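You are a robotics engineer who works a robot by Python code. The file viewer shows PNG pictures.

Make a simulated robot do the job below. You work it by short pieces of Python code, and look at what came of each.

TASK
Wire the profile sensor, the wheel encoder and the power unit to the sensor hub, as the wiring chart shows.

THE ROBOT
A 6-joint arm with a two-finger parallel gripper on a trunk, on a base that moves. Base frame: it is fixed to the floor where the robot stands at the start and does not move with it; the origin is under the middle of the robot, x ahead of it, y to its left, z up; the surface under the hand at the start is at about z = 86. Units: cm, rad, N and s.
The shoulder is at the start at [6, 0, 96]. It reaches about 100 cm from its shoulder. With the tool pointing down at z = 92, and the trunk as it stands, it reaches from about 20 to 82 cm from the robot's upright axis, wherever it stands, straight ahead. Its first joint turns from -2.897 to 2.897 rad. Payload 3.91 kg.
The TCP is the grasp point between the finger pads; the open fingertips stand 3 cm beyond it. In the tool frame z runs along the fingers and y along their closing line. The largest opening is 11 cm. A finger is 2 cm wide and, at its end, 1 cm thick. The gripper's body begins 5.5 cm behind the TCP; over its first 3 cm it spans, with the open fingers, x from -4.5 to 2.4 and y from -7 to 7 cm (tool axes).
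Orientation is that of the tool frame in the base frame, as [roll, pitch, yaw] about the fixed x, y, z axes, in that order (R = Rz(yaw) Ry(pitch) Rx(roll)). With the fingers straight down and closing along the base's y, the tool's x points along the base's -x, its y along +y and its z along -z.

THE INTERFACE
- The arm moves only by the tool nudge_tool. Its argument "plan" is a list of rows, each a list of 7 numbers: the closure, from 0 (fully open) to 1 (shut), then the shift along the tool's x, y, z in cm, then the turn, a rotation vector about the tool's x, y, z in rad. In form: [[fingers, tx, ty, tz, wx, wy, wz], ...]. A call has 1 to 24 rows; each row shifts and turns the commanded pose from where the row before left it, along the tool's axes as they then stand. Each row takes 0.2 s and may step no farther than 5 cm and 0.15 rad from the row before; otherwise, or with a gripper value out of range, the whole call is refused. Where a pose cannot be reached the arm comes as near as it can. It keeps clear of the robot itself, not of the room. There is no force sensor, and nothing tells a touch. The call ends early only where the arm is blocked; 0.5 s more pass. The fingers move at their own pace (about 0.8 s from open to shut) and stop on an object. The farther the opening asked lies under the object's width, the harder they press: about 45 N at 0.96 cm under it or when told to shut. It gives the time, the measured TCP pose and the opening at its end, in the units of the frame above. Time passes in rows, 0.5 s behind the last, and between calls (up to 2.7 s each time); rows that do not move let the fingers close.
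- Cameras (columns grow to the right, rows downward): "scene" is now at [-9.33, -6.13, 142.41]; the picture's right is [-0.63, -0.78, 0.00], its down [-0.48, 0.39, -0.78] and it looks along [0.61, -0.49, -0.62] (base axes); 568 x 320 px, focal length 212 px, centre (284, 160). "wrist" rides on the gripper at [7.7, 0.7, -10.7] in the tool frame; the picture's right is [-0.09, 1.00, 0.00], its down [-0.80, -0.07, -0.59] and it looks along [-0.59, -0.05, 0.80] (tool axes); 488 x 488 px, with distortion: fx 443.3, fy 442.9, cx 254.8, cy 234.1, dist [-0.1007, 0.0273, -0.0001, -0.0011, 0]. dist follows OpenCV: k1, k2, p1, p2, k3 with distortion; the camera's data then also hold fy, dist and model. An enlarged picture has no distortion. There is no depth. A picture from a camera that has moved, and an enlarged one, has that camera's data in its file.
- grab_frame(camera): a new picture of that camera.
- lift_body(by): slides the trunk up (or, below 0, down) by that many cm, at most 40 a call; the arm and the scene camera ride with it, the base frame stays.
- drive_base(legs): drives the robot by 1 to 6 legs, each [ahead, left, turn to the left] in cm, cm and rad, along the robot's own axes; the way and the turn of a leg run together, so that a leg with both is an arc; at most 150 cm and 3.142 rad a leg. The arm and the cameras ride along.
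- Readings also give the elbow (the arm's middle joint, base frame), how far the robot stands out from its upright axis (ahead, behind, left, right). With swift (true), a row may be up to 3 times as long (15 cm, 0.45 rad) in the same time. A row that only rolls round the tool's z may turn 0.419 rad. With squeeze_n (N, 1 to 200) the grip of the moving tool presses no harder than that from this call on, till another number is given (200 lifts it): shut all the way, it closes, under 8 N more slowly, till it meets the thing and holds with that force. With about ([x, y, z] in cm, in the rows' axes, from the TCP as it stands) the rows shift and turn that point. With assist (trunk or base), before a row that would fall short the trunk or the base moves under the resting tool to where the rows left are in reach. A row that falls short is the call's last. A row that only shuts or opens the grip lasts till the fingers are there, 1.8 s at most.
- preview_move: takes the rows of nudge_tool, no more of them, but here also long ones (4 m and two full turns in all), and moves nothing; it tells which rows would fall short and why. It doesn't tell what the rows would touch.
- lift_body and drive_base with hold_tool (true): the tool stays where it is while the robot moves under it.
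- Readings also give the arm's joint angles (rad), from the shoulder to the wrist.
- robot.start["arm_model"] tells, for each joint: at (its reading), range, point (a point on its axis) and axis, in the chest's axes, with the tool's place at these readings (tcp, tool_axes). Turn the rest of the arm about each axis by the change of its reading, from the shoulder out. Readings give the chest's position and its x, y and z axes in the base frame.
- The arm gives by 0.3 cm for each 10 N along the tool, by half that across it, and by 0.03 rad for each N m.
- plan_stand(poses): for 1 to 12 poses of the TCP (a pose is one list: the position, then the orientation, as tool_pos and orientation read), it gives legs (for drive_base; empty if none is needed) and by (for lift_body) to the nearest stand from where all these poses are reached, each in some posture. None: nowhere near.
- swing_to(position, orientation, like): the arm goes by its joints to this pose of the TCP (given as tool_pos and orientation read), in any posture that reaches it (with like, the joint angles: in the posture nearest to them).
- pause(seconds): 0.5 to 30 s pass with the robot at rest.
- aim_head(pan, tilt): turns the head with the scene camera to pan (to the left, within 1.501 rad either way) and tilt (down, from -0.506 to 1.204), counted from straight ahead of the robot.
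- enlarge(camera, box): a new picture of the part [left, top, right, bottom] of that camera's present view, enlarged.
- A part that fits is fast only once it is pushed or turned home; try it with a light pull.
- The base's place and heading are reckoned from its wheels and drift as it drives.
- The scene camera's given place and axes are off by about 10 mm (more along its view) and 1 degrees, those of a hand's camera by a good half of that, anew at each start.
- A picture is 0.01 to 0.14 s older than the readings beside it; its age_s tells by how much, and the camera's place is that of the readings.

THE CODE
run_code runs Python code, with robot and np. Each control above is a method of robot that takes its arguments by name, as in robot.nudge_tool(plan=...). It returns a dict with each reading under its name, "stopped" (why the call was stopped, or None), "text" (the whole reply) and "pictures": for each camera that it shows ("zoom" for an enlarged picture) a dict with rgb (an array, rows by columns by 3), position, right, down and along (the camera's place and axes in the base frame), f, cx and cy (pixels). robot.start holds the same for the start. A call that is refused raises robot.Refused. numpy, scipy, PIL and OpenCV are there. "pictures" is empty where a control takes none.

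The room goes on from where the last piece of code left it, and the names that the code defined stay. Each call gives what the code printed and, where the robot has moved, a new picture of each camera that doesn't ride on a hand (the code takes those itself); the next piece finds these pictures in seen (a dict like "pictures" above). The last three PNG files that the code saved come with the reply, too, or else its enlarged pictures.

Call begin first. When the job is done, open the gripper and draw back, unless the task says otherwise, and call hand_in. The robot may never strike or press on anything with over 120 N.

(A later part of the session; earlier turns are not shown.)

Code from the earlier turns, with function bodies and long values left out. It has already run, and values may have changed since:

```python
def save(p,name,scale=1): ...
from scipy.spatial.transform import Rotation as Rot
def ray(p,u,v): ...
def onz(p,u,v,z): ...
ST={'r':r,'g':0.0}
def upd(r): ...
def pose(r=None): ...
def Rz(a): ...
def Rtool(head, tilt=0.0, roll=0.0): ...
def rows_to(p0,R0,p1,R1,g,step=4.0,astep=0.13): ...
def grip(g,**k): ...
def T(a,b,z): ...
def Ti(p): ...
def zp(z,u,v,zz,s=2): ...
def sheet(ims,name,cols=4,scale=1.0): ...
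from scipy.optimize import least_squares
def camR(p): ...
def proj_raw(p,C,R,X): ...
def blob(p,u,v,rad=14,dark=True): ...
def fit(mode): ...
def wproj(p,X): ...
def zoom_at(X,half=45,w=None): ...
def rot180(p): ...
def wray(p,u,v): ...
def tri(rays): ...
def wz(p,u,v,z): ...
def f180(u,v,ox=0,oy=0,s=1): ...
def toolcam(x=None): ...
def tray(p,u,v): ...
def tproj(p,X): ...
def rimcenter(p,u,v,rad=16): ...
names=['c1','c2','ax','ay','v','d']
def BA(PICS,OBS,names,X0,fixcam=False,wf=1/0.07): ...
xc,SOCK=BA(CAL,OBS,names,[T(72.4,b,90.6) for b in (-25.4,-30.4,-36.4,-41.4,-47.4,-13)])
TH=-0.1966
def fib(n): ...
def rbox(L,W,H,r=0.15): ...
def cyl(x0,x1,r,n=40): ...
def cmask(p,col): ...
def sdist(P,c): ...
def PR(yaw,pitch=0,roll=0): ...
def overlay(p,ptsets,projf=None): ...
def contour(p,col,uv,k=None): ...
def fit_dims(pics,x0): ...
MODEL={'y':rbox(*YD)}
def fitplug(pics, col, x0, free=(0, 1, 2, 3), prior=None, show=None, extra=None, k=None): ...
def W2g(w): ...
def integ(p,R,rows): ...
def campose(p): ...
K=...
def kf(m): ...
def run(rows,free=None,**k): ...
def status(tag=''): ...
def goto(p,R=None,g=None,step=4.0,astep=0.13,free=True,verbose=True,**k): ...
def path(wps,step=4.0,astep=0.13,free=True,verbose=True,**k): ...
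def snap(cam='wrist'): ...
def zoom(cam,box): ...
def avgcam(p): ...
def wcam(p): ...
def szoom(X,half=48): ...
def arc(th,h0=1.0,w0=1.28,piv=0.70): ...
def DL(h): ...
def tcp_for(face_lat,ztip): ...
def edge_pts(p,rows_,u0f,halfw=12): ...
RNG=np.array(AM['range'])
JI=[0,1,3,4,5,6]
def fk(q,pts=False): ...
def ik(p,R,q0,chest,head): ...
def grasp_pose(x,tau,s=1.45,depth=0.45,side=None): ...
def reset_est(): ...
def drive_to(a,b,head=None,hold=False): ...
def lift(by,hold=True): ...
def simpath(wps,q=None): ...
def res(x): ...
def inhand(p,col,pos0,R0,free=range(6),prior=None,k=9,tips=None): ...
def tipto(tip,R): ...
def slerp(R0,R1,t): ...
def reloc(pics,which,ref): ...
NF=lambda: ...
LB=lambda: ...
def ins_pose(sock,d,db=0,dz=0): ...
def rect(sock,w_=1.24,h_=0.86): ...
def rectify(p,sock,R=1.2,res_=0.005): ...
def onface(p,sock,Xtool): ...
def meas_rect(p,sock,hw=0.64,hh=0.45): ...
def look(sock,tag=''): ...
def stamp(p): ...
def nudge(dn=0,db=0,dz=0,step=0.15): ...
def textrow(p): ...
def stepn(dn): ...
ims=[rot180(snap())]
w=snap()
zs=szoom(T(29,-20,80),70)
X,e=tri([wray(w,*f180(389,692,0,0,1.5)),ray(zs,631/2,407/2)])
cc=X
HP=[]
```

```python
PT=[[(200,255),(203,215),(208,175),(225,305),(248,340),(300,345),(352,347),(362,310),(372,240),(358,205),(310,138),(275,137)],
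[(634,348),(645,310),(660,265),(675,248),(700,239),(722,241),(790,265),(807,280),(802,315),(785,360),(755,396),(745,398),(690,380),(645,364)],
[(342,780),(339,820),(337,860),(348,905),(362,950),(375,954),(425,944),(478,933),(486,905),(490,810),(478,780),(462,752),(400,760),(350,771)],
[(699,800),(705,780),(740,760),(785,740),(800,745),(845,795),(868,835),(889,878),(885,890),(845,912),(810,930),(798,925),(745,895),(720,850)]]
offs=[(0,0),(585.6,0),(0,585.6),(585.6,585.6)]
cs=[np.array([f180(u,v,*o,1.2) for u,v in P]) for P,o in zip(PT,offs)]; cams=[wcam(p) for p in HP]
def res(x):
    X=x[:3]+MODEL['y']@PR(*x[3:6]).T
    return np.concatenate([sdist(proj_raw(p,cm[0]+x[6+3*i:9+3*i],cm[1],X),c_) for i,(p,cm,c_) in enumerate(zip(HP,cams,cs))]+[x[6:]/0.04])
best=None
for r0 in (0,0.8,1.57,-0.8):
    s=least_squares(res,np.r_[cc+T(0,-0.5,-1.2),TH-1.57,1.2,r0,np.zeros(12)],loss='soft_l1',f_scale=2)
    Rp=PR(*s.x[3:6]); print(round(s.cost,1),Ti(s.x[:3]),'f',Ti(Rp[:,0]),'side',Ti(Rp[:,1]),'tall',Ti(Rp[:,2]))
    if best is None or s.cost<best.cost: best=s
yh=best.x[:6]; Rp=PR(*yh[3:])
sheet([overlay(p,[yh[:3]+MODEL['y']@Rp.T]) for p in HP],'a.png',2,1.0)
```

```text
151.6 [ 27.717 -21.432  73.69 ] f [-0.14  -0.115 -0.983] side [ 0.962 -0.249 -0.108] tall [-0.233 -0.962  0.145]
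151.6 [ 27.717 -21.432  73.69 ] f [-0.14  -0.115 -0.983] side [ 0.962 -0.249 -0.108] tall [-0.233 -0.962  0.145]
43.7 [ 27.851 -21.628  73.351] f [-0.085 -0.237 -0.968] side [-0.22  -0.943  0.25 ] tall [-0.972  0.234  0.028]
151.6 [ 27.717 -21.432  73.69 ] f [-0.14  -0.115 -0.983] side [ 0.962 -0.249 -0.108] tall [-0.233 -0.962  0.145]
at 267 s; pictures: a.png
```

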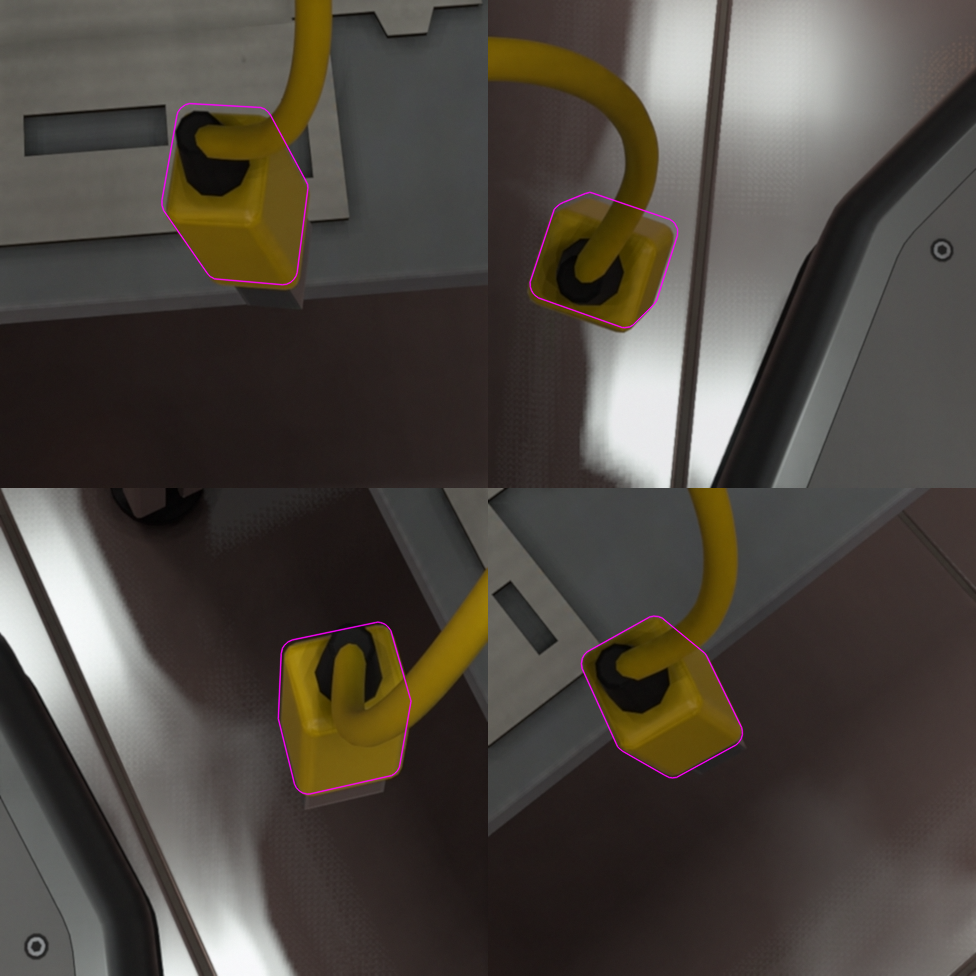

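```python
Rp=PR(*yh[3:]); f=Rp[:,0]; sd0=Rp[:,1]*np.sign(Rp[:,1]@T(0,1,0))
def sd_off(o): return Rot.from_rotvec(f*o).as_matrix()@sd0
print(Ti(sd0),Ti(sd_off(0.35)))
def hand_pts(p,R):
    P=[(x,y,z) for x in (-4.5,2.4) for y in (-7,7) for z in (-5.5,-8.5,-11)]+[(7.9+x,0.75+y,-11.6+z) for x in (-2,2) for y in (-1.5,1.5) for z in (-2,2)]
    return np.array([Ti(p+R@np.array(q)) for q in P])
for o in (0,0.2,0.35,0.45):
    gp,gR=grasp_pose(yh,0.25,side=sd_off(o)); P=hand_pts(gp,gR); print(o,'body',P[:12][np.argsort(-P[:12,0])[:2]].tolist().__repr__()[:0],P[:12][np.argsort(-P[:12,0])[:2]].ravel(),'cam',P[12:][np.argmax(P[12:,0])])
gp,gR=grasp_pose(yh,0.25,side=sd_off(0.35)); gp0,gR0=grasp_pose(yh,0.25,side=sd0); gp0=gp0+T(-4,0,0.5)
print(Ti(gp),Rz(-TH)@gR)
hd=ST['r']['robot x, y, heading'][2]
for a0,b0 in [(-30,-20),(-40,-20),(-30,-35),(-40,-35),(-30,-50),(-40,-50),(-25,-65),(-35,-65),(-20,-80),(-35,0)]:
    for dz in (-5,-25):
        chs=T(a0,b0,96+dz); best=[]
        for q4,q5,q6 in [(0,0.5,2.8),(-1,0.7,3),(1,0.7,2),(-2,0.7,-1),(-1,0.7,-2),(2,0.7,0.5),(-1,-0.7,3),(1,-0.7,2),(0,-0.7,-2)]:
            q,e=ik(gp,gR,[0.9,0.3,0,1.8,q4,q5,q6],chs,hd)
            m=min((q-RNG[:,0])[JI].min(),(RNG[:,1]-q)[JI].min())
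            if e<0.05 and m>0 and not any(np.allclose(q,b_,atol=0.02) for b_ in best):
                best.append(q); print(a0,b0,dz,np.round(q,2),round(m,2))
```

```text
[ 0.22   0.943 -0.25 ] [ 0.54   0.806 -0.244]
0 body  [ 33.571 -28.656  80.642  32.995 -31.222  82.086] cam [ 29.191 -27.582  89.319]
0.2 body  [ 31.773 -29.466  80.997  30.648 -31.842  82.443] cam [ 27.293 -27.385  89.437]
0.35 body  [ 30.33  -29.833  81.213  28.842 -32.79   75.159] cam [ 25.911 -26.999  89.463]
0.45 body  [ 29.342 -29.958  81.33   27.716 -32.815  75.264] cam [ 25.027 -26.631  89.451]
[ 26.711 -23.088  76.073] [[ 0.216  0.838  0.502]
 [ 0.429 -0.543  0.722]
 [ 0.877  0.059 -0.476]]
-30 -20 -5 [1.32 0.95 0.   1.45 1.32 1.11 0.77] 0.9
-30 -20 -5 [ 1.36  0.99  0.    1.77 -1.67 -1.07 -2.77] 0.23
-30 -20 -25 [1.3  0.57 0.   1.4  1.16 1.24 1.22] 0.77
-30 -20 -25 [ 1.4   0.61  0.    1.69 -1.91 -1.19 -2.29] 0.71
-40 -20 -5 [1.24 1.06 0.   1.16 1.28 1.1  0.99] 0.9
-40 -20 -5 [ 1.29  1.1   0.    1.46 -1.72 -1.06 -2.54] 0.46
-40 -20 -25 [1.22 0.74 0.   1.1  1.13 1.22 1.37] 0.78
-40 -20 -25 [ 1.31  0.78  0.    1.39 -1.92 -1.17 -2.12] 0.83
-30 -35 -5 [1.04 0.9  0.   1.59 1.58 0.92 0.69] 1.06
-30 -35 -5 [ 0.99  0.95  0.    1.91 -1.25 -0.96 -2.91] 0.1
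-30 -35 -25 [0.99 0.48 0.   1.53 1.26 0.96 1.28] 1.05
-30 -35 -25 [ 1.05  0.52  0.    1.85 -1.66 -0.94 -2.31] 0.7
-40 -35 -5 [0.99 1.01 0.   1.29 1.46 0.9  0.94] 1.05
-40 -35 -5 [ 0.98  1.05  0.    1.6  -1.4  -0.91 -2.65] 0.35
-40 -35 -25 [0.96 0.66 0.   1.24 1.19 0.97 1.42] 1.03
-40 -35 -25 [ 1.03  0.7   0.    1.54 -1.74 -0.94 -2.14] 0.87
-30 -50 -5 [0.73 0.91 0.   1.6  1.86 0.74 0.64] 1.0
-30 -50 -5 [ 0.59  0.95  0.    1.88 -0.84 -0.85 -2.95] 0.06
-30 -50 -25 [0.65 0.48 0.   1.53 1.32 0.67 1.4 ] 1.12
-30 -50 -25 [ 0.66  0.52  0.    1.85 -1.36 -0.66 -2.33] 0.68
-40 -50 -5 [0.73 1.01 0.   1.29 1.63 0.7  0.95] 1.05
-40 -50 -5 [ 0.67  1.05  0.    1.58 -1.08 -0.76 -2.7 ] 0.31
-40 -50 -25 [0.68 0.66 0.   1.24 1.19 0.72 1.56] 1.2
-40 -50 -25 [ 0.72  0.7   0.    1.54 -1.57 -0.7  -2.11] 0.89
-25 -65 -5 [0.42 0.92 0.   1.61 2.25 0.59 0.46] 0.61
-25 -65 -25 [0.29 0.49 0.   1.51 1.31 0.35 1.59] 1.14
-25 -65 -25 [ 0.23  0.53  0.    1.8  -0.89 -0.37 -2.51] 0.49
-35 -65 -5 [0.46 1.   0.   1.31 1.88 0.51 0.86] 0.98
-35 -65 -5 [ 0.33  1.04  0.    1.56 -0.69 -0.61 -2.83] 0.17
-35 -65 -25 [0.37 0.66 0.   1.26 1.13 0.45 1.75] 1.22
-35 -65 -25 [ 0.39  0.69  0.    1.55 -1.31 -0.44 -2.18] 0.82
-20 -80 -5 [0.12 0.99 0.   1.48 2.66 0.43 0.27] 0.2
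-35 0 -5 [1.55 1.16 0.   0.92 1.1  1.4  1.02] 0.61
-35 0 -5 [ 1.64  1.2   0.    1.18 -2.04 -1.32 -2.43] 0.57
-35 0 -25 [1.54 0.88 0.   0.86 1.07 1.55 1.32] 0.45
-35 0 -25 [ 1.64  0.92  0.    1.11 -2.09 -1.49 -2.12] 0.51
at 267 s; pictures: none, as the robot has not moved
```

```python
path([(T(32,-21,98),Rtool(TH-0.8)),(T(40,-24,100),Rtool(TH-1.5))])
drive_to(-30,-25)
lift(-10)
upd(robot.aim_head(pan=-0.95,tilt=0.6))
pre=gp-8*gR[:,2]
wps=[(T(15,-31,96),Rtool(TH-2.1,-0.2)),(pre+T(-4,0,7),gR),(pre+T(-2,0,0),gR)]
simpath(wps+[(gp,gR),(gp0,gR0)])
save(szoom(T(30,-22,80),60),'a.png',2)
```

```text
est [ 40.025 -23.942  99.875] meas-est [ 0.009  0.021 -0.045] a [1. 5. 3.] w 10.99 q [0.97, 0.26, 0.0, 1.54, 0.0, 1.34, 1.39]
base [-30.128 -24.997   0.   ] 0.663 stopped None
 est [ 12.87  -31.034  99.96 ] meas-est [0. 0. 0.] a [0. 0. 0.] w 10.99 q [0.97, 0.26, 0.0, 1.54, 0.0, 1.34, 1.39]
chest [-34.41, -18.68, 80.98] None
 est [ 13.148 -31.05   99.96 ] meas-est [0. 0. 0.] a [0. 0. 0.] w 10.99 q [0.97, 0.21, 0.0, 1.32, 0.0, 1.61, 1.39]
 q [1.053 0.241 0.    1.375 0.189 1.459 1.896] margin 0.42 min|q5| 1.46 max step 0.1
 q [1.389 0.44  0.    1.577 1.144 1.296 1.138] margin 0.42 min|q5| 1.26 max step 0.14
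 q [1.374 0.599 0.    1.582 1.199 1.22  0.984] margin 0.42 min|q5| 1.22 max step 0.14
 q [1.213 0.715 0.    1.514 1.296 1.082 0.98 ] margin 0.42 min|q5| 1.08 max step 0.14
 q [1.223 0.766 0.    1.398 1.077 1.4   1.017] margin 0.42 min|q5| 1.08 max step 0.14
at 275 s; pictures: scene, a.png
```

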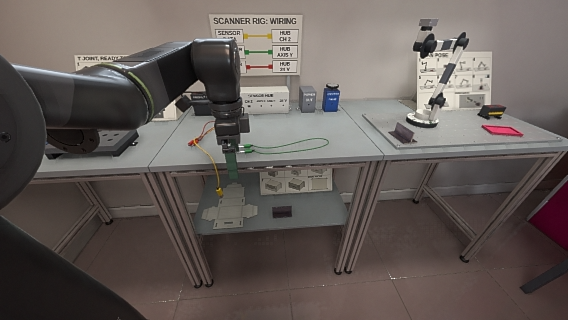

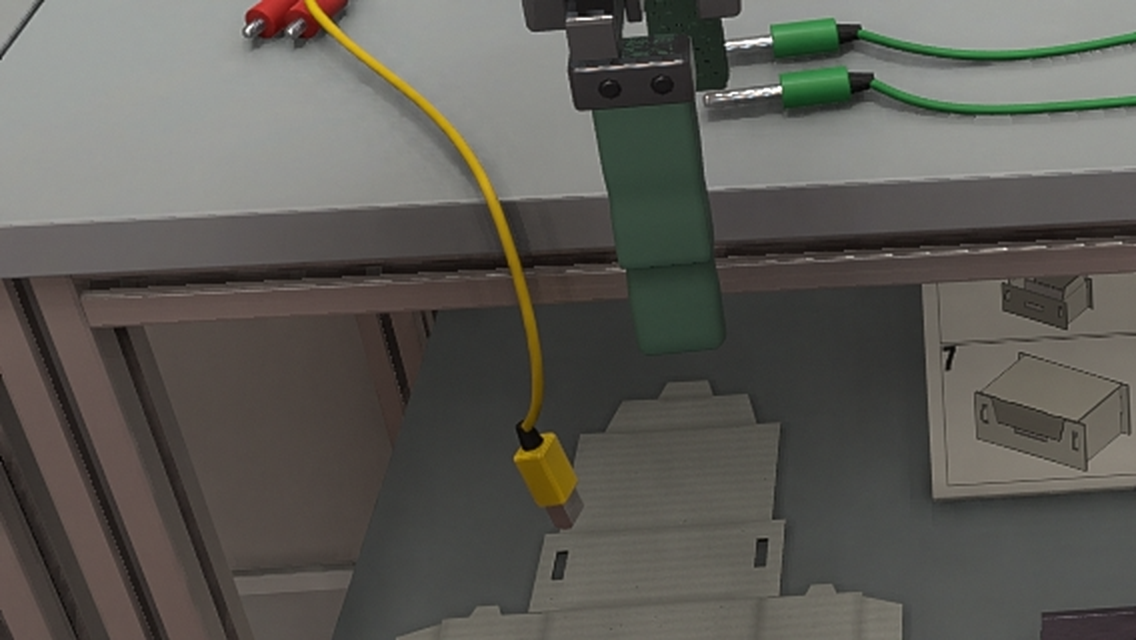

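```python
ST['g']=0.0
path(wps)
cc=yh[:3]-1.3*f; HP=[]
for off in [T(-2,0,0),T(-5,4,-1),T(-2,2,-3),T(-7,7,-3)]:
    goto(pre+off,gR); print('  clearance a',hand_pts(K['p'],K['R'])[:,0].max()); HP.append(zoom_at(cc,60))
sheet([rot180(p) for p in HP],'a.png',2,1.2)
```

```text
est [ 20.657 -28.981  79.911] meas-est [-0.011 -0.035  0.009] a [ 2. -0.  4.] w 10.99 q [1.38, 0.6, 0.0, 1.58, 1.2, 1.23, 0.98]
 est [ 20.713 -28.838  79.894] meas-est [0.023 0.033 0.016] a [1. 1. 4.] w 10.99 q [1.37, 0.6, 0.0, 1.58, 1.2, 1.22, 0.99]
  clearance a 24.337629667785794
 est [ 17.681 -24.832  78.881] meas-est [-0.019  0.044 -0.001] a [ 1. -0.  3.] w 10.99 q [1.33, 0.55, 0.0, 1.72, 1.25, 1.16, 0.91]
  clearance a 21.303561601561157
 est [ 20.683 -26.859  76.916] meas-est [-0.02   0.008  0.054] a [ 2.  2. -1.] w 10.99 q [1.34, 0.64, 0.0, 1.63, 1.25, 1.17, 0.91]
  clearance a 24.302360317753074
 est [ 15.709 -21.887  76.787] meas-est [ 0.014 -0.024 -0.097] a [ 3.  0. -3.] w 10.99 q [1.29, 0.55, 0.0, 1.82, 1.32, 1.1, 0.81]
  clearance a 19.324448777830437
at 282 s; pictures: scene, a.png
```

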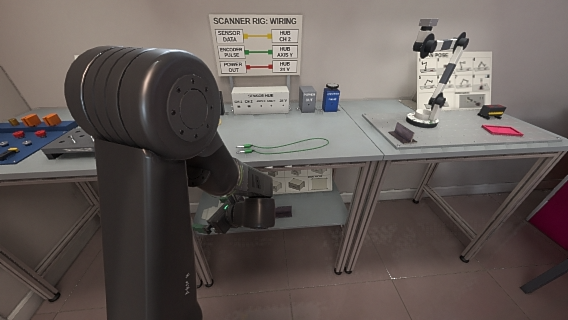

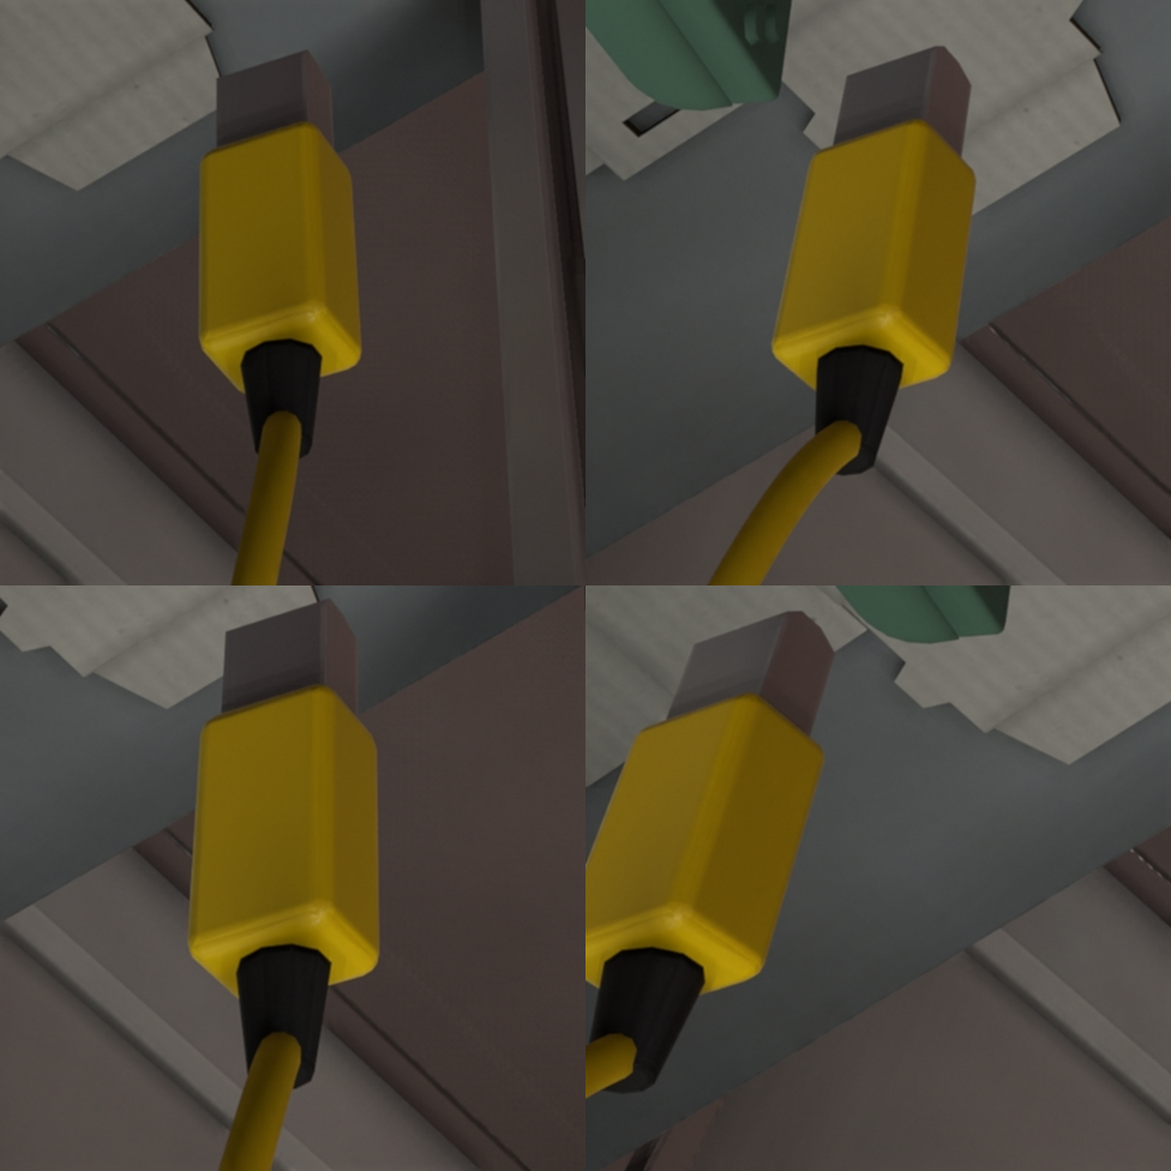

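```python
cs=[contour(p,'y',wproj(p,cc)[0],9) for p in HP]; cams=[wcam(p) for p in HP]
tipuv=[[(217,78),(308,50)],[(848,75),(941,46)],[(226,631),(328,599)],[(694,644),(795,611)]]
Rp=PR(*yh[3:]); sgn=-np.sign(Rp[:,1]@T(0,1,0))
def res(x):
    Rp=PR(*x[3:6]); X=x[:3]+MODEL['y']@Rp.T; out=[]
    for i,(p,cm,c_) in enumerate(zip(HP,cams,cs)):
        out.append(sdist(proj_raw(p,cm[0]+x[6+3*i:9+3*i],cm[1],X),c_)*np.sqrt(30/len(c_)))
    out.append(x[6:]/0.03); return np.concatenate(out)
s=least_squares(res,np.r_[yh,np.zeros(12)],loss='soft_l1',f_scale=4); s=least_squares(res,s.x,loss='soft_l1',f_scale=1.5)
yh2=s.x[:6].copy(); Rp=PR(*yh2[3:]); print(Ti(yh2[:3]),s.x[6:],np.median(np.abs(s.fun)),'f',Ti(Rp[:,0]),'side',Ti(Rp[:,1]),'tall',Ti(Rp[:,2]))
sheet([overlay(p,[yh2[:3]+MODEL['y']@Rp.T,yh2[:3]+np.array([[1.03,0.4*sgn,0.585],[1.03,0.4*sgn,-0.585]])@Rp.T]) for p in HP],'a.png',2,1.0)
f=Rp[:,0]; sd0=Rp[:,1]*np.sign(Rp[:,1]@T(0,1,0))
for tau in (0.12,0.2):
  for o in (0.15,0.25,0.35):
    gp,gR=grasp_pose(yh2,tau,side=sd_off(o)); P=hand_pts(gp,gR); print(tau,o,'body',P[:12][np.argsort(-P[:12,0])[:4]].ravel(),'cam',P[12:][np.argmax(P[12:,0])])
```

```text
[ 27.942 -21.728  73.01 ] [ 0.001  0.058  0.011 -0.003 -0.035  0.013  0.028 -0.012 -0.032 -0.025  0.004  0.002] 0.1554036964790771 f [-0.089 -0.245 -0.965] side [-0.205 -0.944  0.259] tall [-0.975  0.221  0.034]
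0.12 0.15 body [ 32.227 -29.986  79.739  31.328 -32.412  73.342  31.222 -32.58   80.864  30.385 -34.741  81.801] cam [ 27.398 -29.188  88.205]
0.12 0.25 body [ 31.247 -30.292  79.908  30.272 -32.684  73.509  29.97  -32.765  81.027  28.995 -35.158  74.628] cam [ 26.315 -28.947  88.244]
0.12 0.35 body [ 30.238 -30.5    80.054  29.192 -32.852  73.652  28.702 -32.828  81.16   27.656 -35.18   74.758] cam [ 25.26  -28.603  88.254]
0.2 0.15 body [ 32.388 -29.561  80.28   31.417 -32.062  81.623  31.307 -32.455  74.11   30.609 -34.146  82.742] cam [ 27.803 -28.126  88.797]
0.2 0.25 body [ 31.435 -29.879  80.449  30.229 -32.718  74.276  30.196 -32.261  81.786  29.163 -34.246  82.901] cam [ 26.806 -27.923  88.838]
0.2 0.35 body [ 30.452 -30.102  80.596  29.127 -32.874  74.418  28.957 -32.34   81.921  27.711 -34.205  83.025] cam [ 25.833 -27.625  88.852]
at 282 s; pictures: a.png
```

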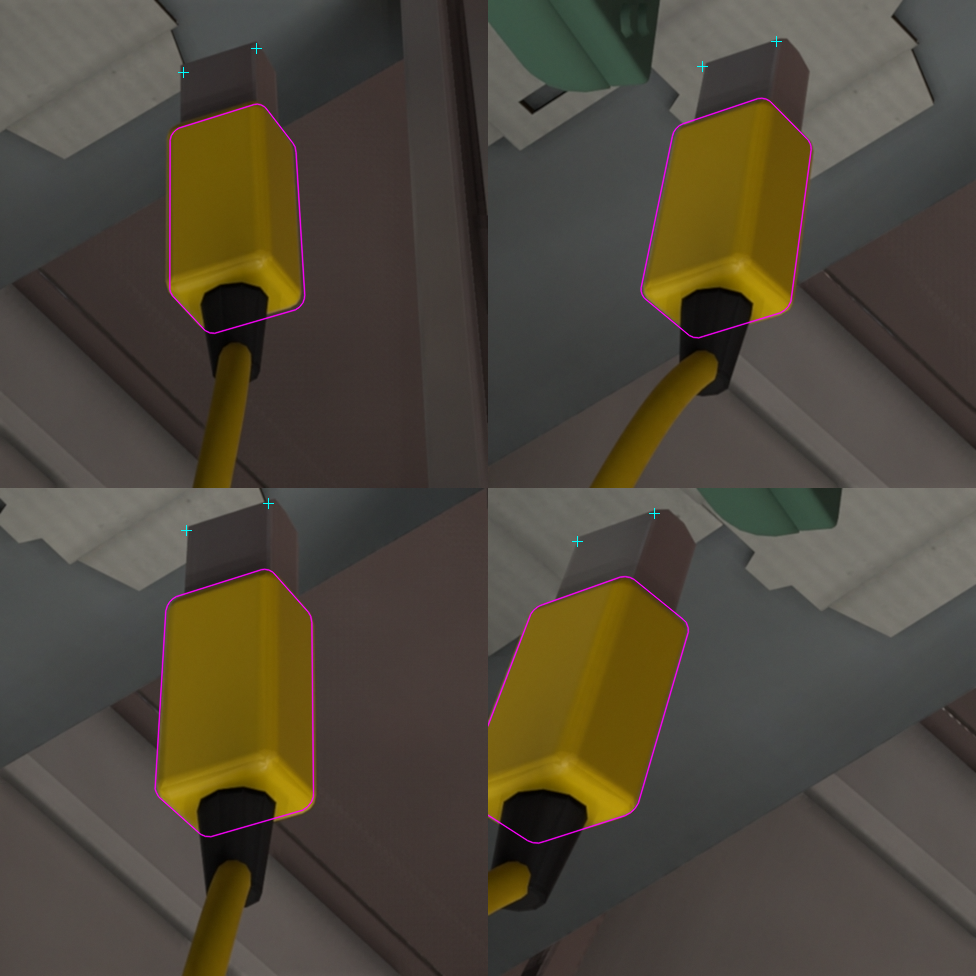

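```python
gp,gR=grasp_pose(yh2,0.2,s=1.45,depth=0.55,side=sd_off(0.3)); gp=gp-0.4*gR[:,1]
print(Ti(gR[:,1]),hand_pts(gp,gR)[:,0].max())
ST['g']=W2g(4.5)
path([(gp-6*gR[:,2]+T(-3,0,0),gR),(gp-4*gR[:,2],gR)],step=2)
goto(gp,gR,step=0.8)
w=zoom('wrist',[145,70,345,270]); Rp=PR(*yh2[3:])
sheet([overlay(w,[yh2[:3]+MODEL['y']@Rp.T])],'a.png',1,1.5); save(szoom(T(28,-26,79),50),'b.png',1.5)
```

```text
[ 0.871 -0.49   0.044] 30.646556262906696
 est [ 24.776 -26.115  77.472] meas-est [-0.008 -0.     0.048] a [-4.  3. -1.] w 4.45 q [1.29, 0.71, 0.0, 1.49, 1.24, 1.22, 0.98]
 est [ 26.606 -23.004  75.536] meas-est [-0.015  0.025 -0.046] a [ 3.  2. -1.] w 4.45 q [1.23, 0.75, 0.0, 1.48, 1.29, 1.16, 0.96]
at 286 s; pictures: scene, a.png, b.png
```

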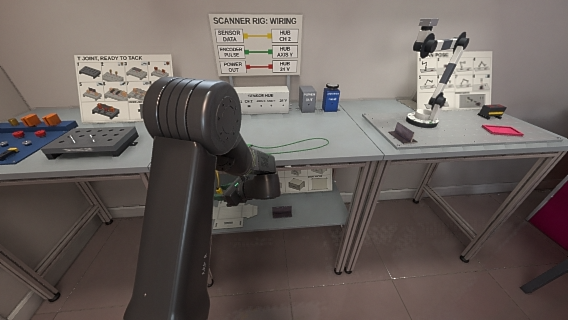

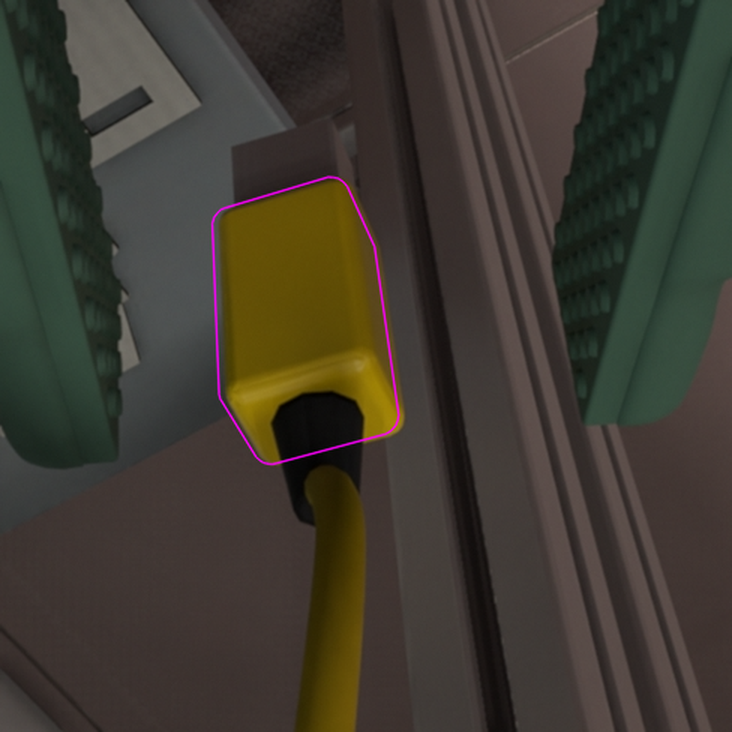

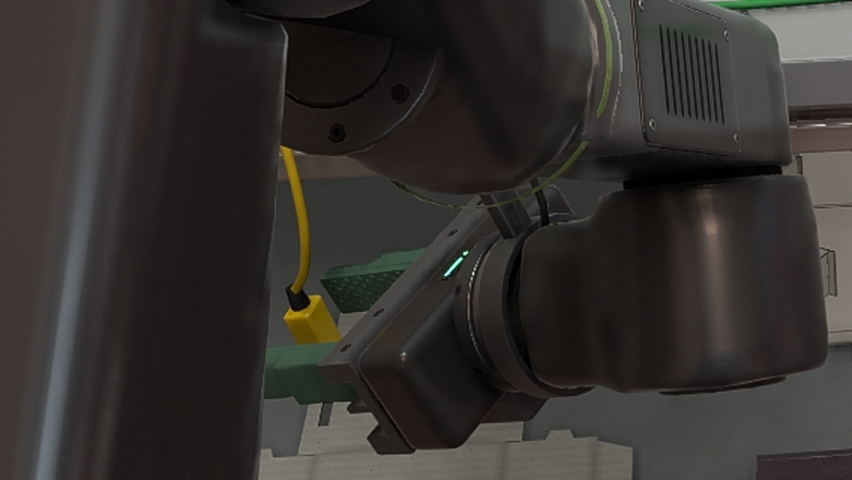

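```python
ims=[]
grip(W2g(2.6),squeeze_n=200); ims.append(rot180(zoom('wrist',[175,90,325,240])))
grip(1.0,squeeze_n=6); run([[1,0,0,0,0,0,0]]*4); print(ST['r']['grip_width']); ims.append(rot180(zoom('wrist',[175,90,325,240])))
sheet(ims,'a.png',2,1.4)
```

```text
width 2.59
width 1.46
1.45
at 289 s; pictures: scene, a.png
```

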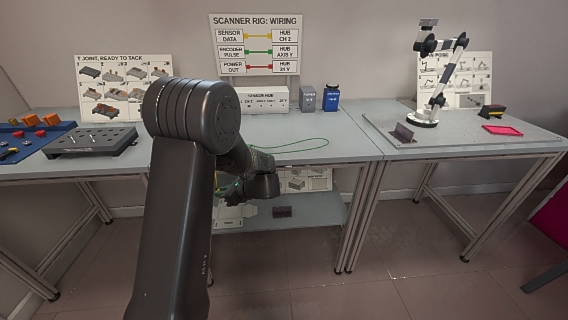

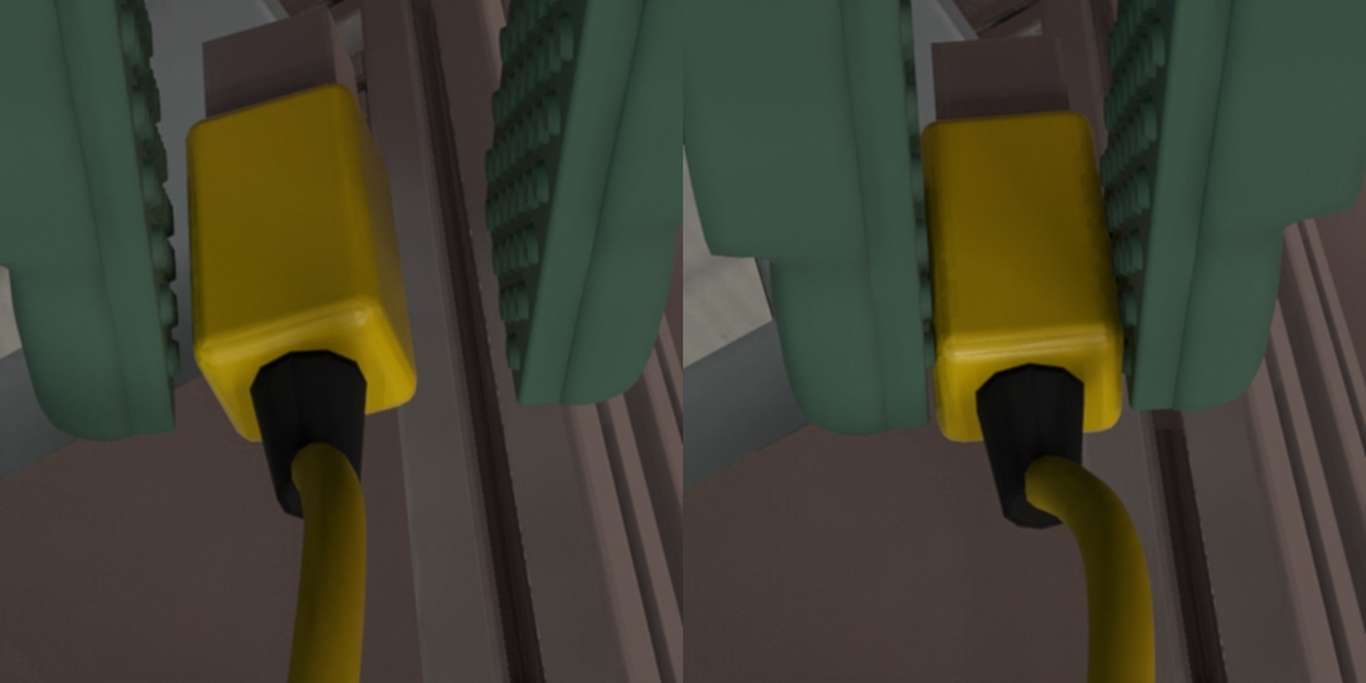

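```python
grip(1.0,squeeze_n=200); run([[1,0,0,0,0,0,0]]*2); print(ST['r']['grip_width'])
H1=zoom('wrist',[190,115,310,235])
Rh0=np.array([[-np.cos(.2),np.sin(.2),0],[0,0,1],[np.sin(.2),np.cos(.2),0]]); Ph0=K['R'].T@(yh2[:3]-K['p']); Ph0[1]=0; print(Ph0)
Ph,Rh=inhand(H1,'y',Ph0,Rh0,prior=[.1,.1,.1,.03,.05,.03],k=9)
sheet([overlay(H1,[Ph+MODEL['y']@Rh.T],tproj)],'a.png',1,2)
Rv=Rtool(TH-2.1,0.0); R0=K['R'].copy()
wps=[tipto(T(23.5,-21,75.5),R0),tipto(T(23.5,-21,82),slerp(R0,Rv,0.3)),tipto(T(25,-22,89),slerp(R0,Rv,0.7)),tipto(T(30,-24,92),Rv)]
p0,Rr=K['p'],K['R']
for p,R in wps:
    for row in rows_to(p0,Rr,p,R,1,2,0.1):
        p0,Rr=integ(p0,Rr,[row]); P=np.vstack([hand_pts(p0,Rr),[Ti(p0+Rr@[x,y,3]) for x in(-1,1) for y in (-2,2)]]); m=(P[:,2]<87)&(P[:,2]>78)
        print(round(P[m,0].max(),1) if m.any() else '-',end=' ')
print(); simpath(wps)
```

```text
width 1.39
1.39
[-1.462  0.     2.658]
in hand [-1.556  0.003  3.047] f [-0.981, -0.005, 0.193] tilt 0.194 d [-0.093, 0.003, 0.389, 0.007, -0.006, 0.004] med 0.53
29.2 27.7 26.2 26.4 26.7 25.6 25.6 25.9 26.3 26.6 - - - - - - 
 q [1.267 0.673 0.    1.601 1.283 1.184 0.907] margin 0.82 min|q5| 1.17 max step 0.06
 q [1.108 0.449 0.    1.522 0.861 1.084 1.438] margin 0.82 min|q5| 1.08 max step 0.18
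 q [0.903 0.409 0.    1.284 0.301 1.293 1.99 ] margin 0.71 min|q5| 1.08 max step 0.18
 q [ 0.81   0.59   0.     0.955 -0.     1.597  2.154] margin 0.41 min|q5| 1.08 max step 0.18
at 290 s; pictures: scene, a.png
```

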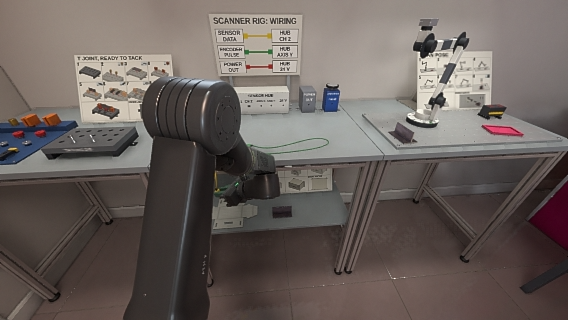

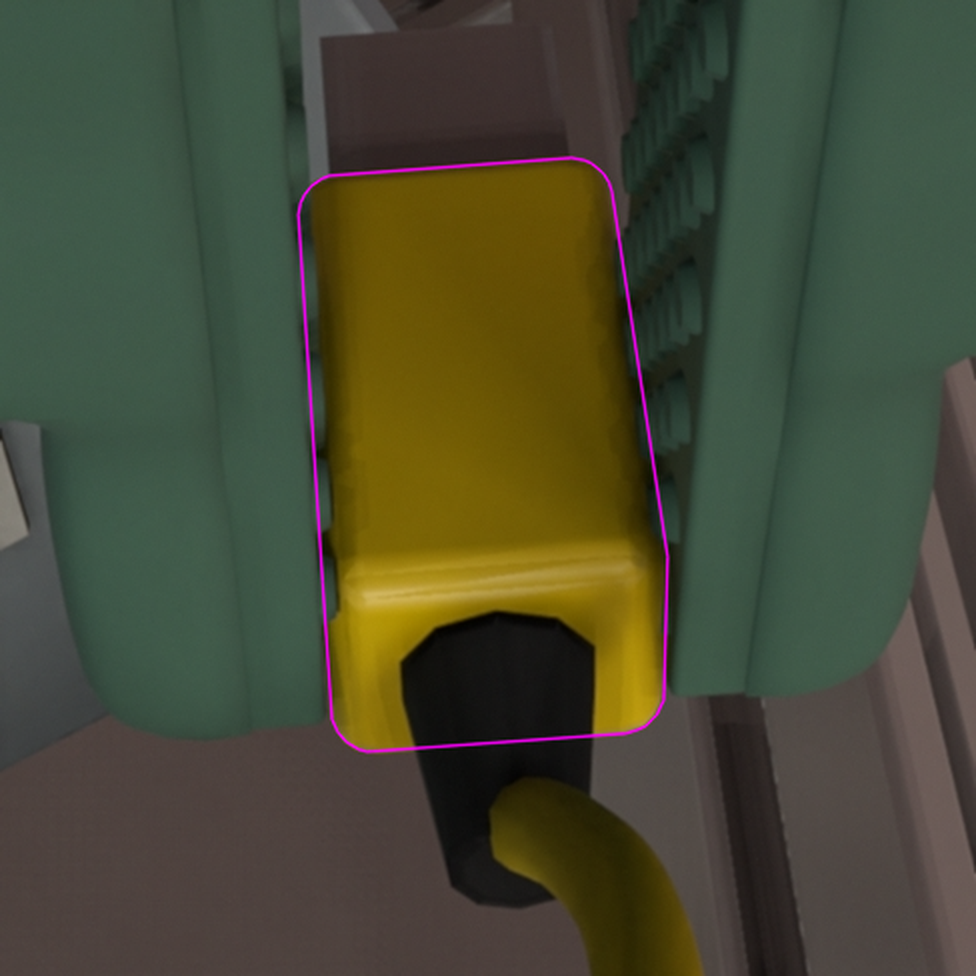

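```python
path(wps[:2],step=1.5,astep=0.08)
path(wps[2:],step=1.5,astep=0.08)
lift(9)
save(szoom(T(42,-20,87),70),'a.png',1.5)
drive_to(-3,-22,hold=True)
upd(robot.aim_head(pan=-1.2,tilt=0.75))
path([tipto(T(38,-30,93),Rtool(TH-1.7,0.1)),tipto(T(48,-33,92),Rtool(TH-1.1,0.2))],step=2,astep=0.1)
save(szoom(T(48,-20,87),90),'b.png',2)
```

```text
est [ 22.395 -22.85   84.045] meas-est [-0.007 -0.017 -0.035] a [ 1. -2.  3.] w 1.35 q [1.11, 0.45, 0.0, 1.52, 0.86, 1.09, 1.43]
 est [ 30.104 -24.035  94.985] meas-est [ 0.034 -0.011 -0.005] a [-3. -3.  2.] w 1.35 q [0.81, 0.59, 0.0, 0.96, -0.0, 1.59, 2.15]
chest [-34.34, -18.61, 89.55] None
 est [ 30.098 -24.054  94.93 ] meas-est [0. 0. 0.] a [0. 0. 0.] w 1.35 q [0.81, 0.63, 0.0, 1.13, -0.0, 1.38, 2.15]
base [ -2.758 -22.451   0.   ] 0.668 stopped None
 est [ 30.33  -24.039  95.04 ] meas-est [0. 0. 0.] a [0. 0. 0.] w 1.35 q [0.84, 0.05, 0.0, 1.88, -0.0, 1.22, 2.12]
 est [ 47.682 -32.418  94.979] meas-est [-0.014  0.015  0.011] a [ 1. -2.  5.] w 1.35 q [0.96, 0.42, 0.0, 1.49, -0.18, 1.12, 1.07]
at 308 s; pictures: scene, a.png, b.png
```

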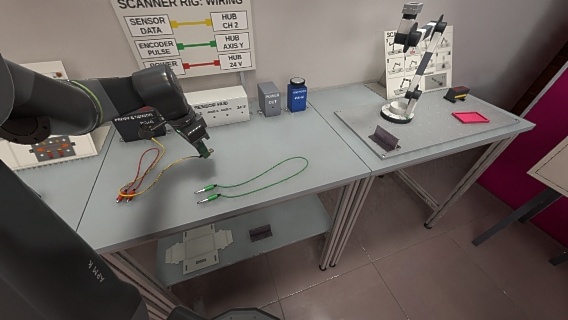

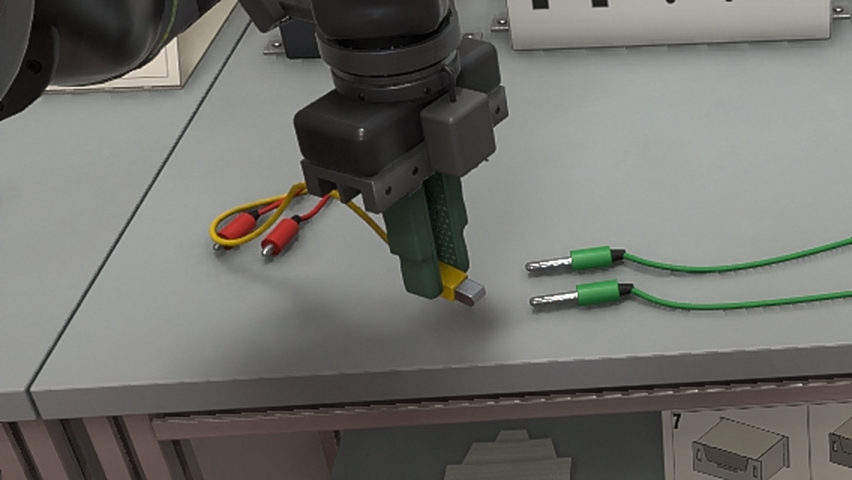

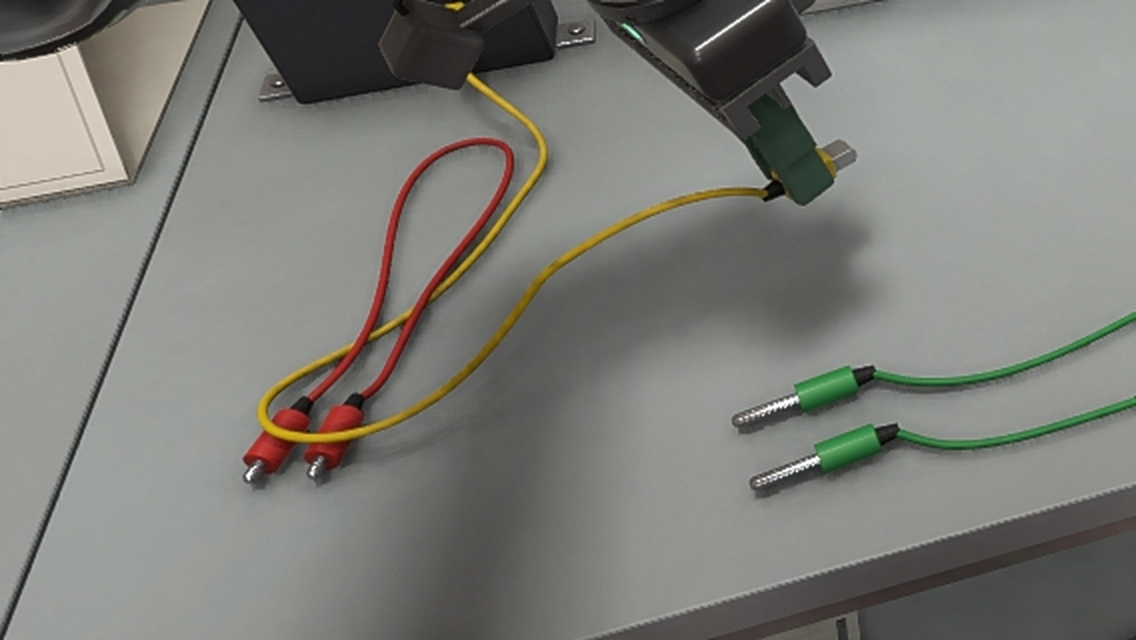

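```python
path([tipto(T(58,-34,92),Rtool(TH-0.5,0.25))],step=2,astep=0.1)
LP=[]
for a,b,z,t in [(65,-36.5,92.5,0.35),(67.5,-37,92,0.25),(67,-26.5,92,0.3),(64,-26,92.5,0.45)]:
    goto(*tipto(T(a,b,z),Rtool(TH,t)),step=2.5); LP.append(snap())
sheet([overlay(p,[SOCK[n][None] for n in names])[170:420] for p in LP],'a.png',2,1.5)
H3=zoom('wrist',[195,125,305,235]); sheet([rot180(H3)],'b.png',1,2)
```

```text
est [ 57.309 -33.646  94.886] meas-est [-0.013 -0.    -0.006] a [-2. -2. -3.] w 1.35 q [0.99, 0.58, 0.0, 1.25, -0.1, 1.08, 0.41]
 est [ 64.02  -36.511  95.357] meas-est [ 0.016 -0.004  0.013] a [ 1. -5. -2.] w 1.4 q [1.07, 0.7, 0.0, 1.03, 0.08, 1.06, -0.23]
 est [ 66.755 -36.975  94.855] meas-est [-0.003  0.032 -0.065] a [-3. -0.  1.] w 1.37 q [1.06, 0.81, 0.0, 0.84, 0.05, 1.25, -0.21]
 est [ 66.16  -26.514  94.753] meas-est [ 0.026 -0.008 -0.063] a [ 1.  5. -0.] w 1.37 q [0.9, 0.72, 0.0, 1.01, 0.01, 1.12, -0.04]
 est [ 62.724 -26.016  95.225] meas-est [ 0.03  -0.017  0.025] a [-3.  8. -2.] w 1.37 q [0.89, 0.59, 0.0, 1.25, 0.01, 0.86, -0.04]
at 315 s; pictures: scene, a.png, b.png
```

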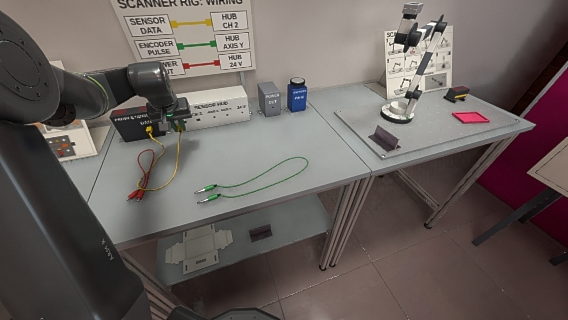

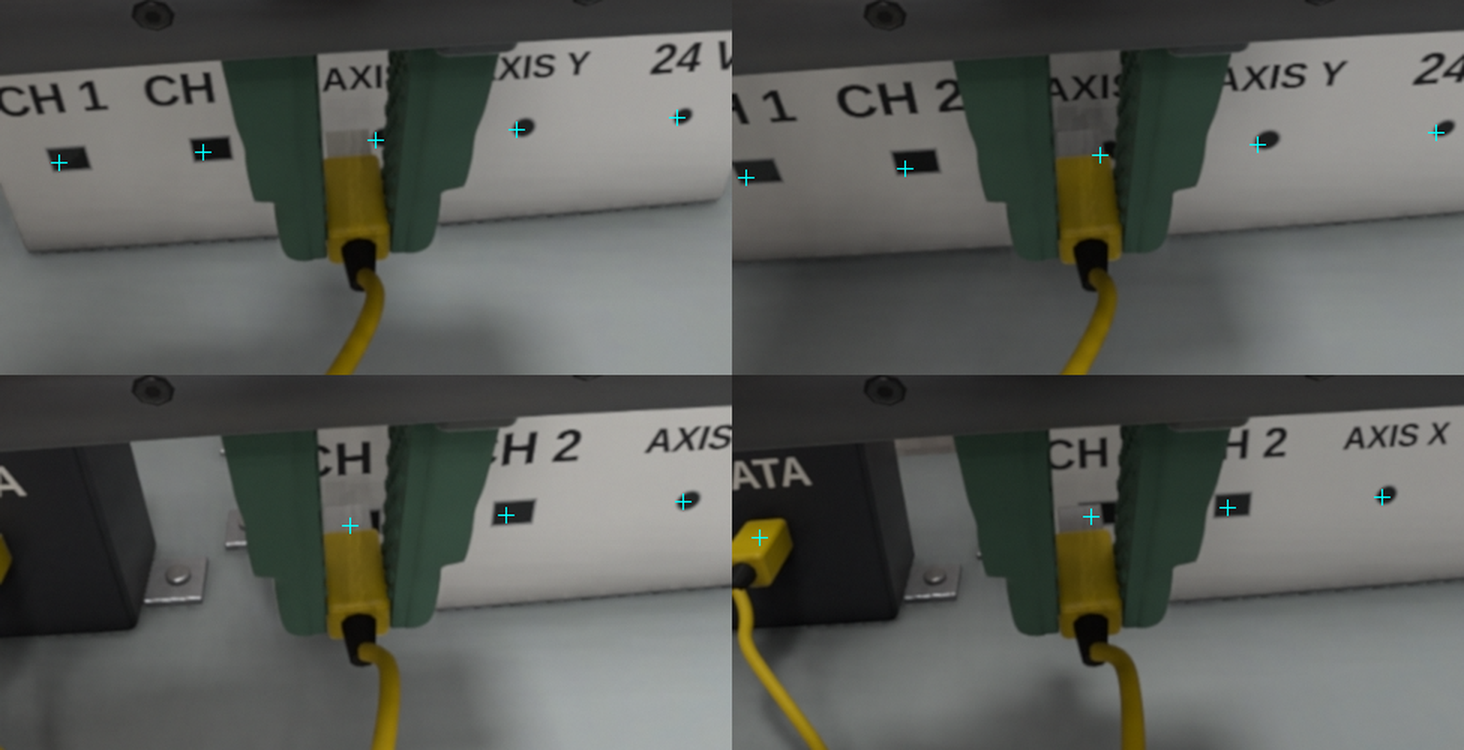

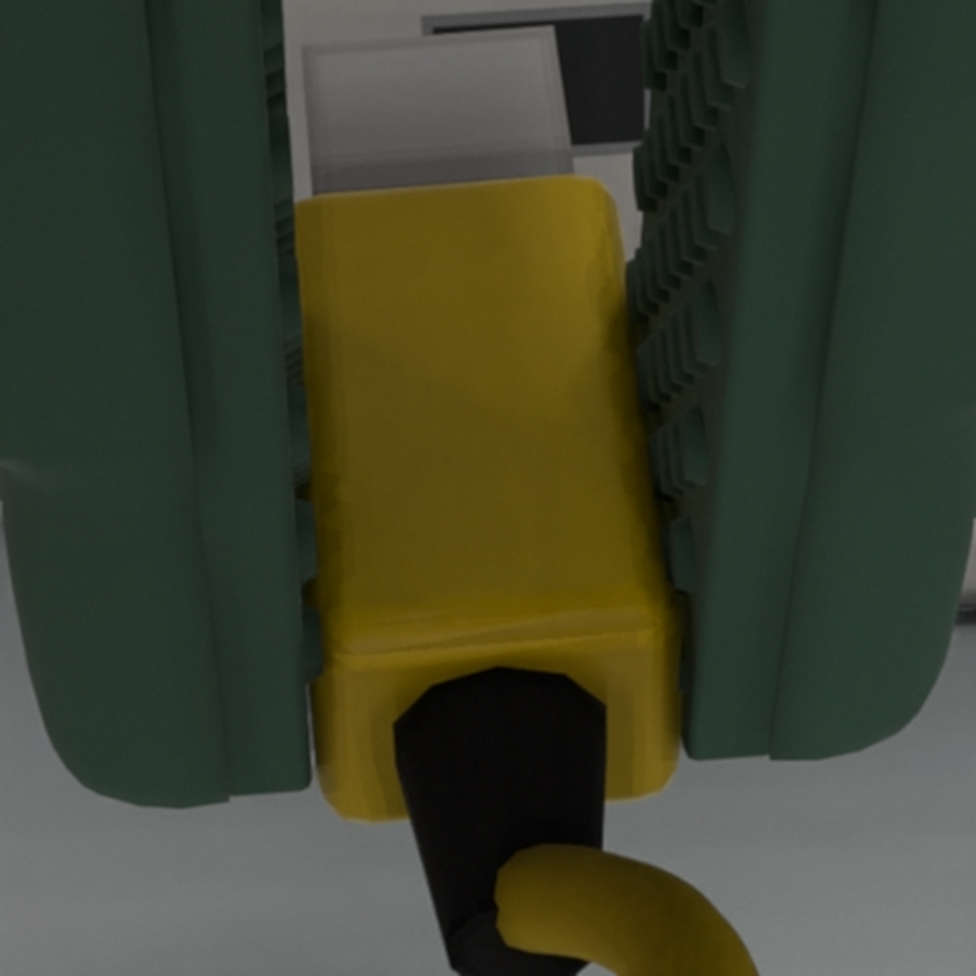

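```python
HN=reloc(LP,{0:['c1','c2','ay','v'],1:['c2','ay','v'],2:['c2','ax'],3:['ax']},'c2'); print(Ti(SOCK['c2']),HN-TH)
tc=[f180(301,45,0,0,2),f180(555,25,0,0,2)]
(o,d1),(_,d2)=[tray(H3,*t) for t in tc]
t1=1/np.hypot(d1[0],d1[2]); t2=1/np.hypot(d2[0],d2[2]); L=1.17/abs(d1[1]*t1-d2[1]*t2); Et=o+(d1*t1+d2*t2)*L/2; print(Et)
P_,R_=inhand(H3,'y',Ph,Rh,prior=[.1,.1,.1,.03,.05,.03],tips=[((1.05,-0.4,0.585),tc[0]),((1.05,-0.4,-0.585),tc[1])])
print(P_+R_@[1.05,-0.4,0])
sheet([overlay(H3,[P_+MODEL['y']@R_.T,P_+np.array([(1.05,-0.4,0.585),(1.05,-0.4,-0.585)])@R_.T],tproj)],'a.png',1,1.5)
```

```text
shift [-0.161 -0.377 -0.011] yaw -0.0048 res px [-0.059  0.082  0.101 -0.052 -0.001 -0.019 -0.04  -0.011 -0.01  -0.083  0.025 -0.041  0.046  0.012 -0.083 -0.047  0.063  0.144 -0.047  0.037] sd [0.026 0.023 0.023]
[ 71.679 -31.958  90.489] -0.004782372286539133
[-2.655  0.017  2.801]
in hand [-1.718 -0.008  3.277] f [-0.989, -0.003, 0.146] tilt 0.146 d [-0.162, -0.011, 0.23, 0.013, -0.048, -0.005] med 0.38
[-2.815 -0.003  3.035]
at 315 s; pictures: a.png
```

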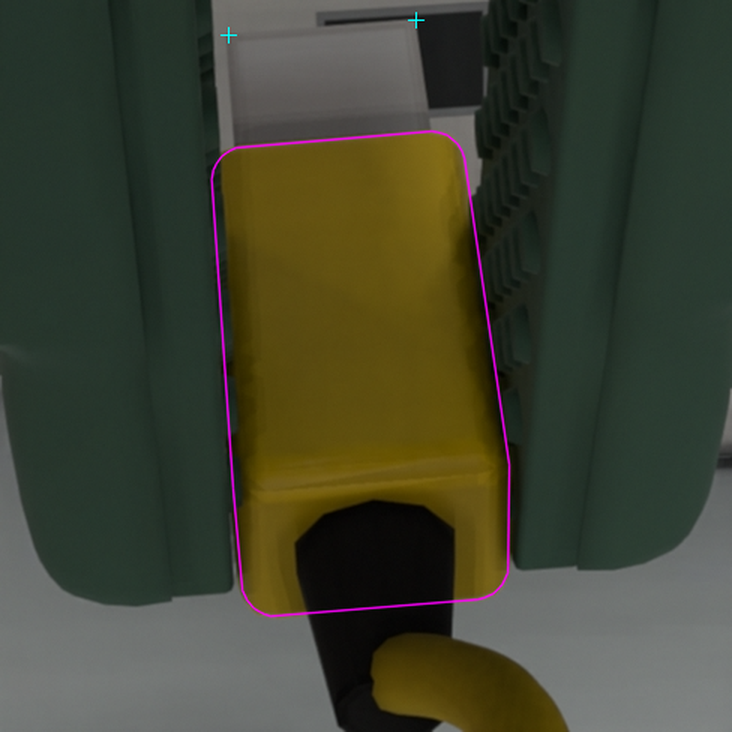

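```python
Et=np.array([-2.68,0.012,2.84]); TAU=0.15; EZ=0.42
goto(*ins_pose('c2',-3.0),step=2)
ims=[]
for d in (-1.3,-0.6):
    goto(*ins_pose('c2',d),step=0.7); ims.append(look('c2'))
sheet([rot180(p) for p in ims],'a.png',2,1.3)
```

```text
est [ 65.567 -31.962  93.326] meas-est [-0.019 -0.01   0.004] a [ 1.  2. -1.] w 1.37 q [0.98, 0.8, 0.0, 0.88, 0.02, 1.31, -0.12]
 est [ 67.31 -32.06  93.31] meas-est [ 0.007 -0.141 -0.01 ] a [ 1.  2. -1.] w 1.37 q [0.98, 0.85, 0.0, 0.81, 0.02, 1.34, -0.11]
 E est (d,b,z) [-1.282 -0.087  0.388] | socket seen b -0.035 top 0.500 w 1.200 | E on face [-0.164 -0.908] | defl [ 0.015 -0.055 -0.015]
 est [ 68.005 -31.944  93.337] meas-est [0.    0.023 0.053] a [ 1.  2. -1.] w 1.37 q [0.98, 0.86, 0.0, 0.78, 0.02, 1.36, -0.11]
 E est (d,b,z) [-0.638  0.029  0.439] | socket seen b 0.020 top 0.395 w 1.300 | E on face [-0.009 -0.206] | defl [-0.042  0.047  0.039]
at 318 s; pictures: scene, a.png
```

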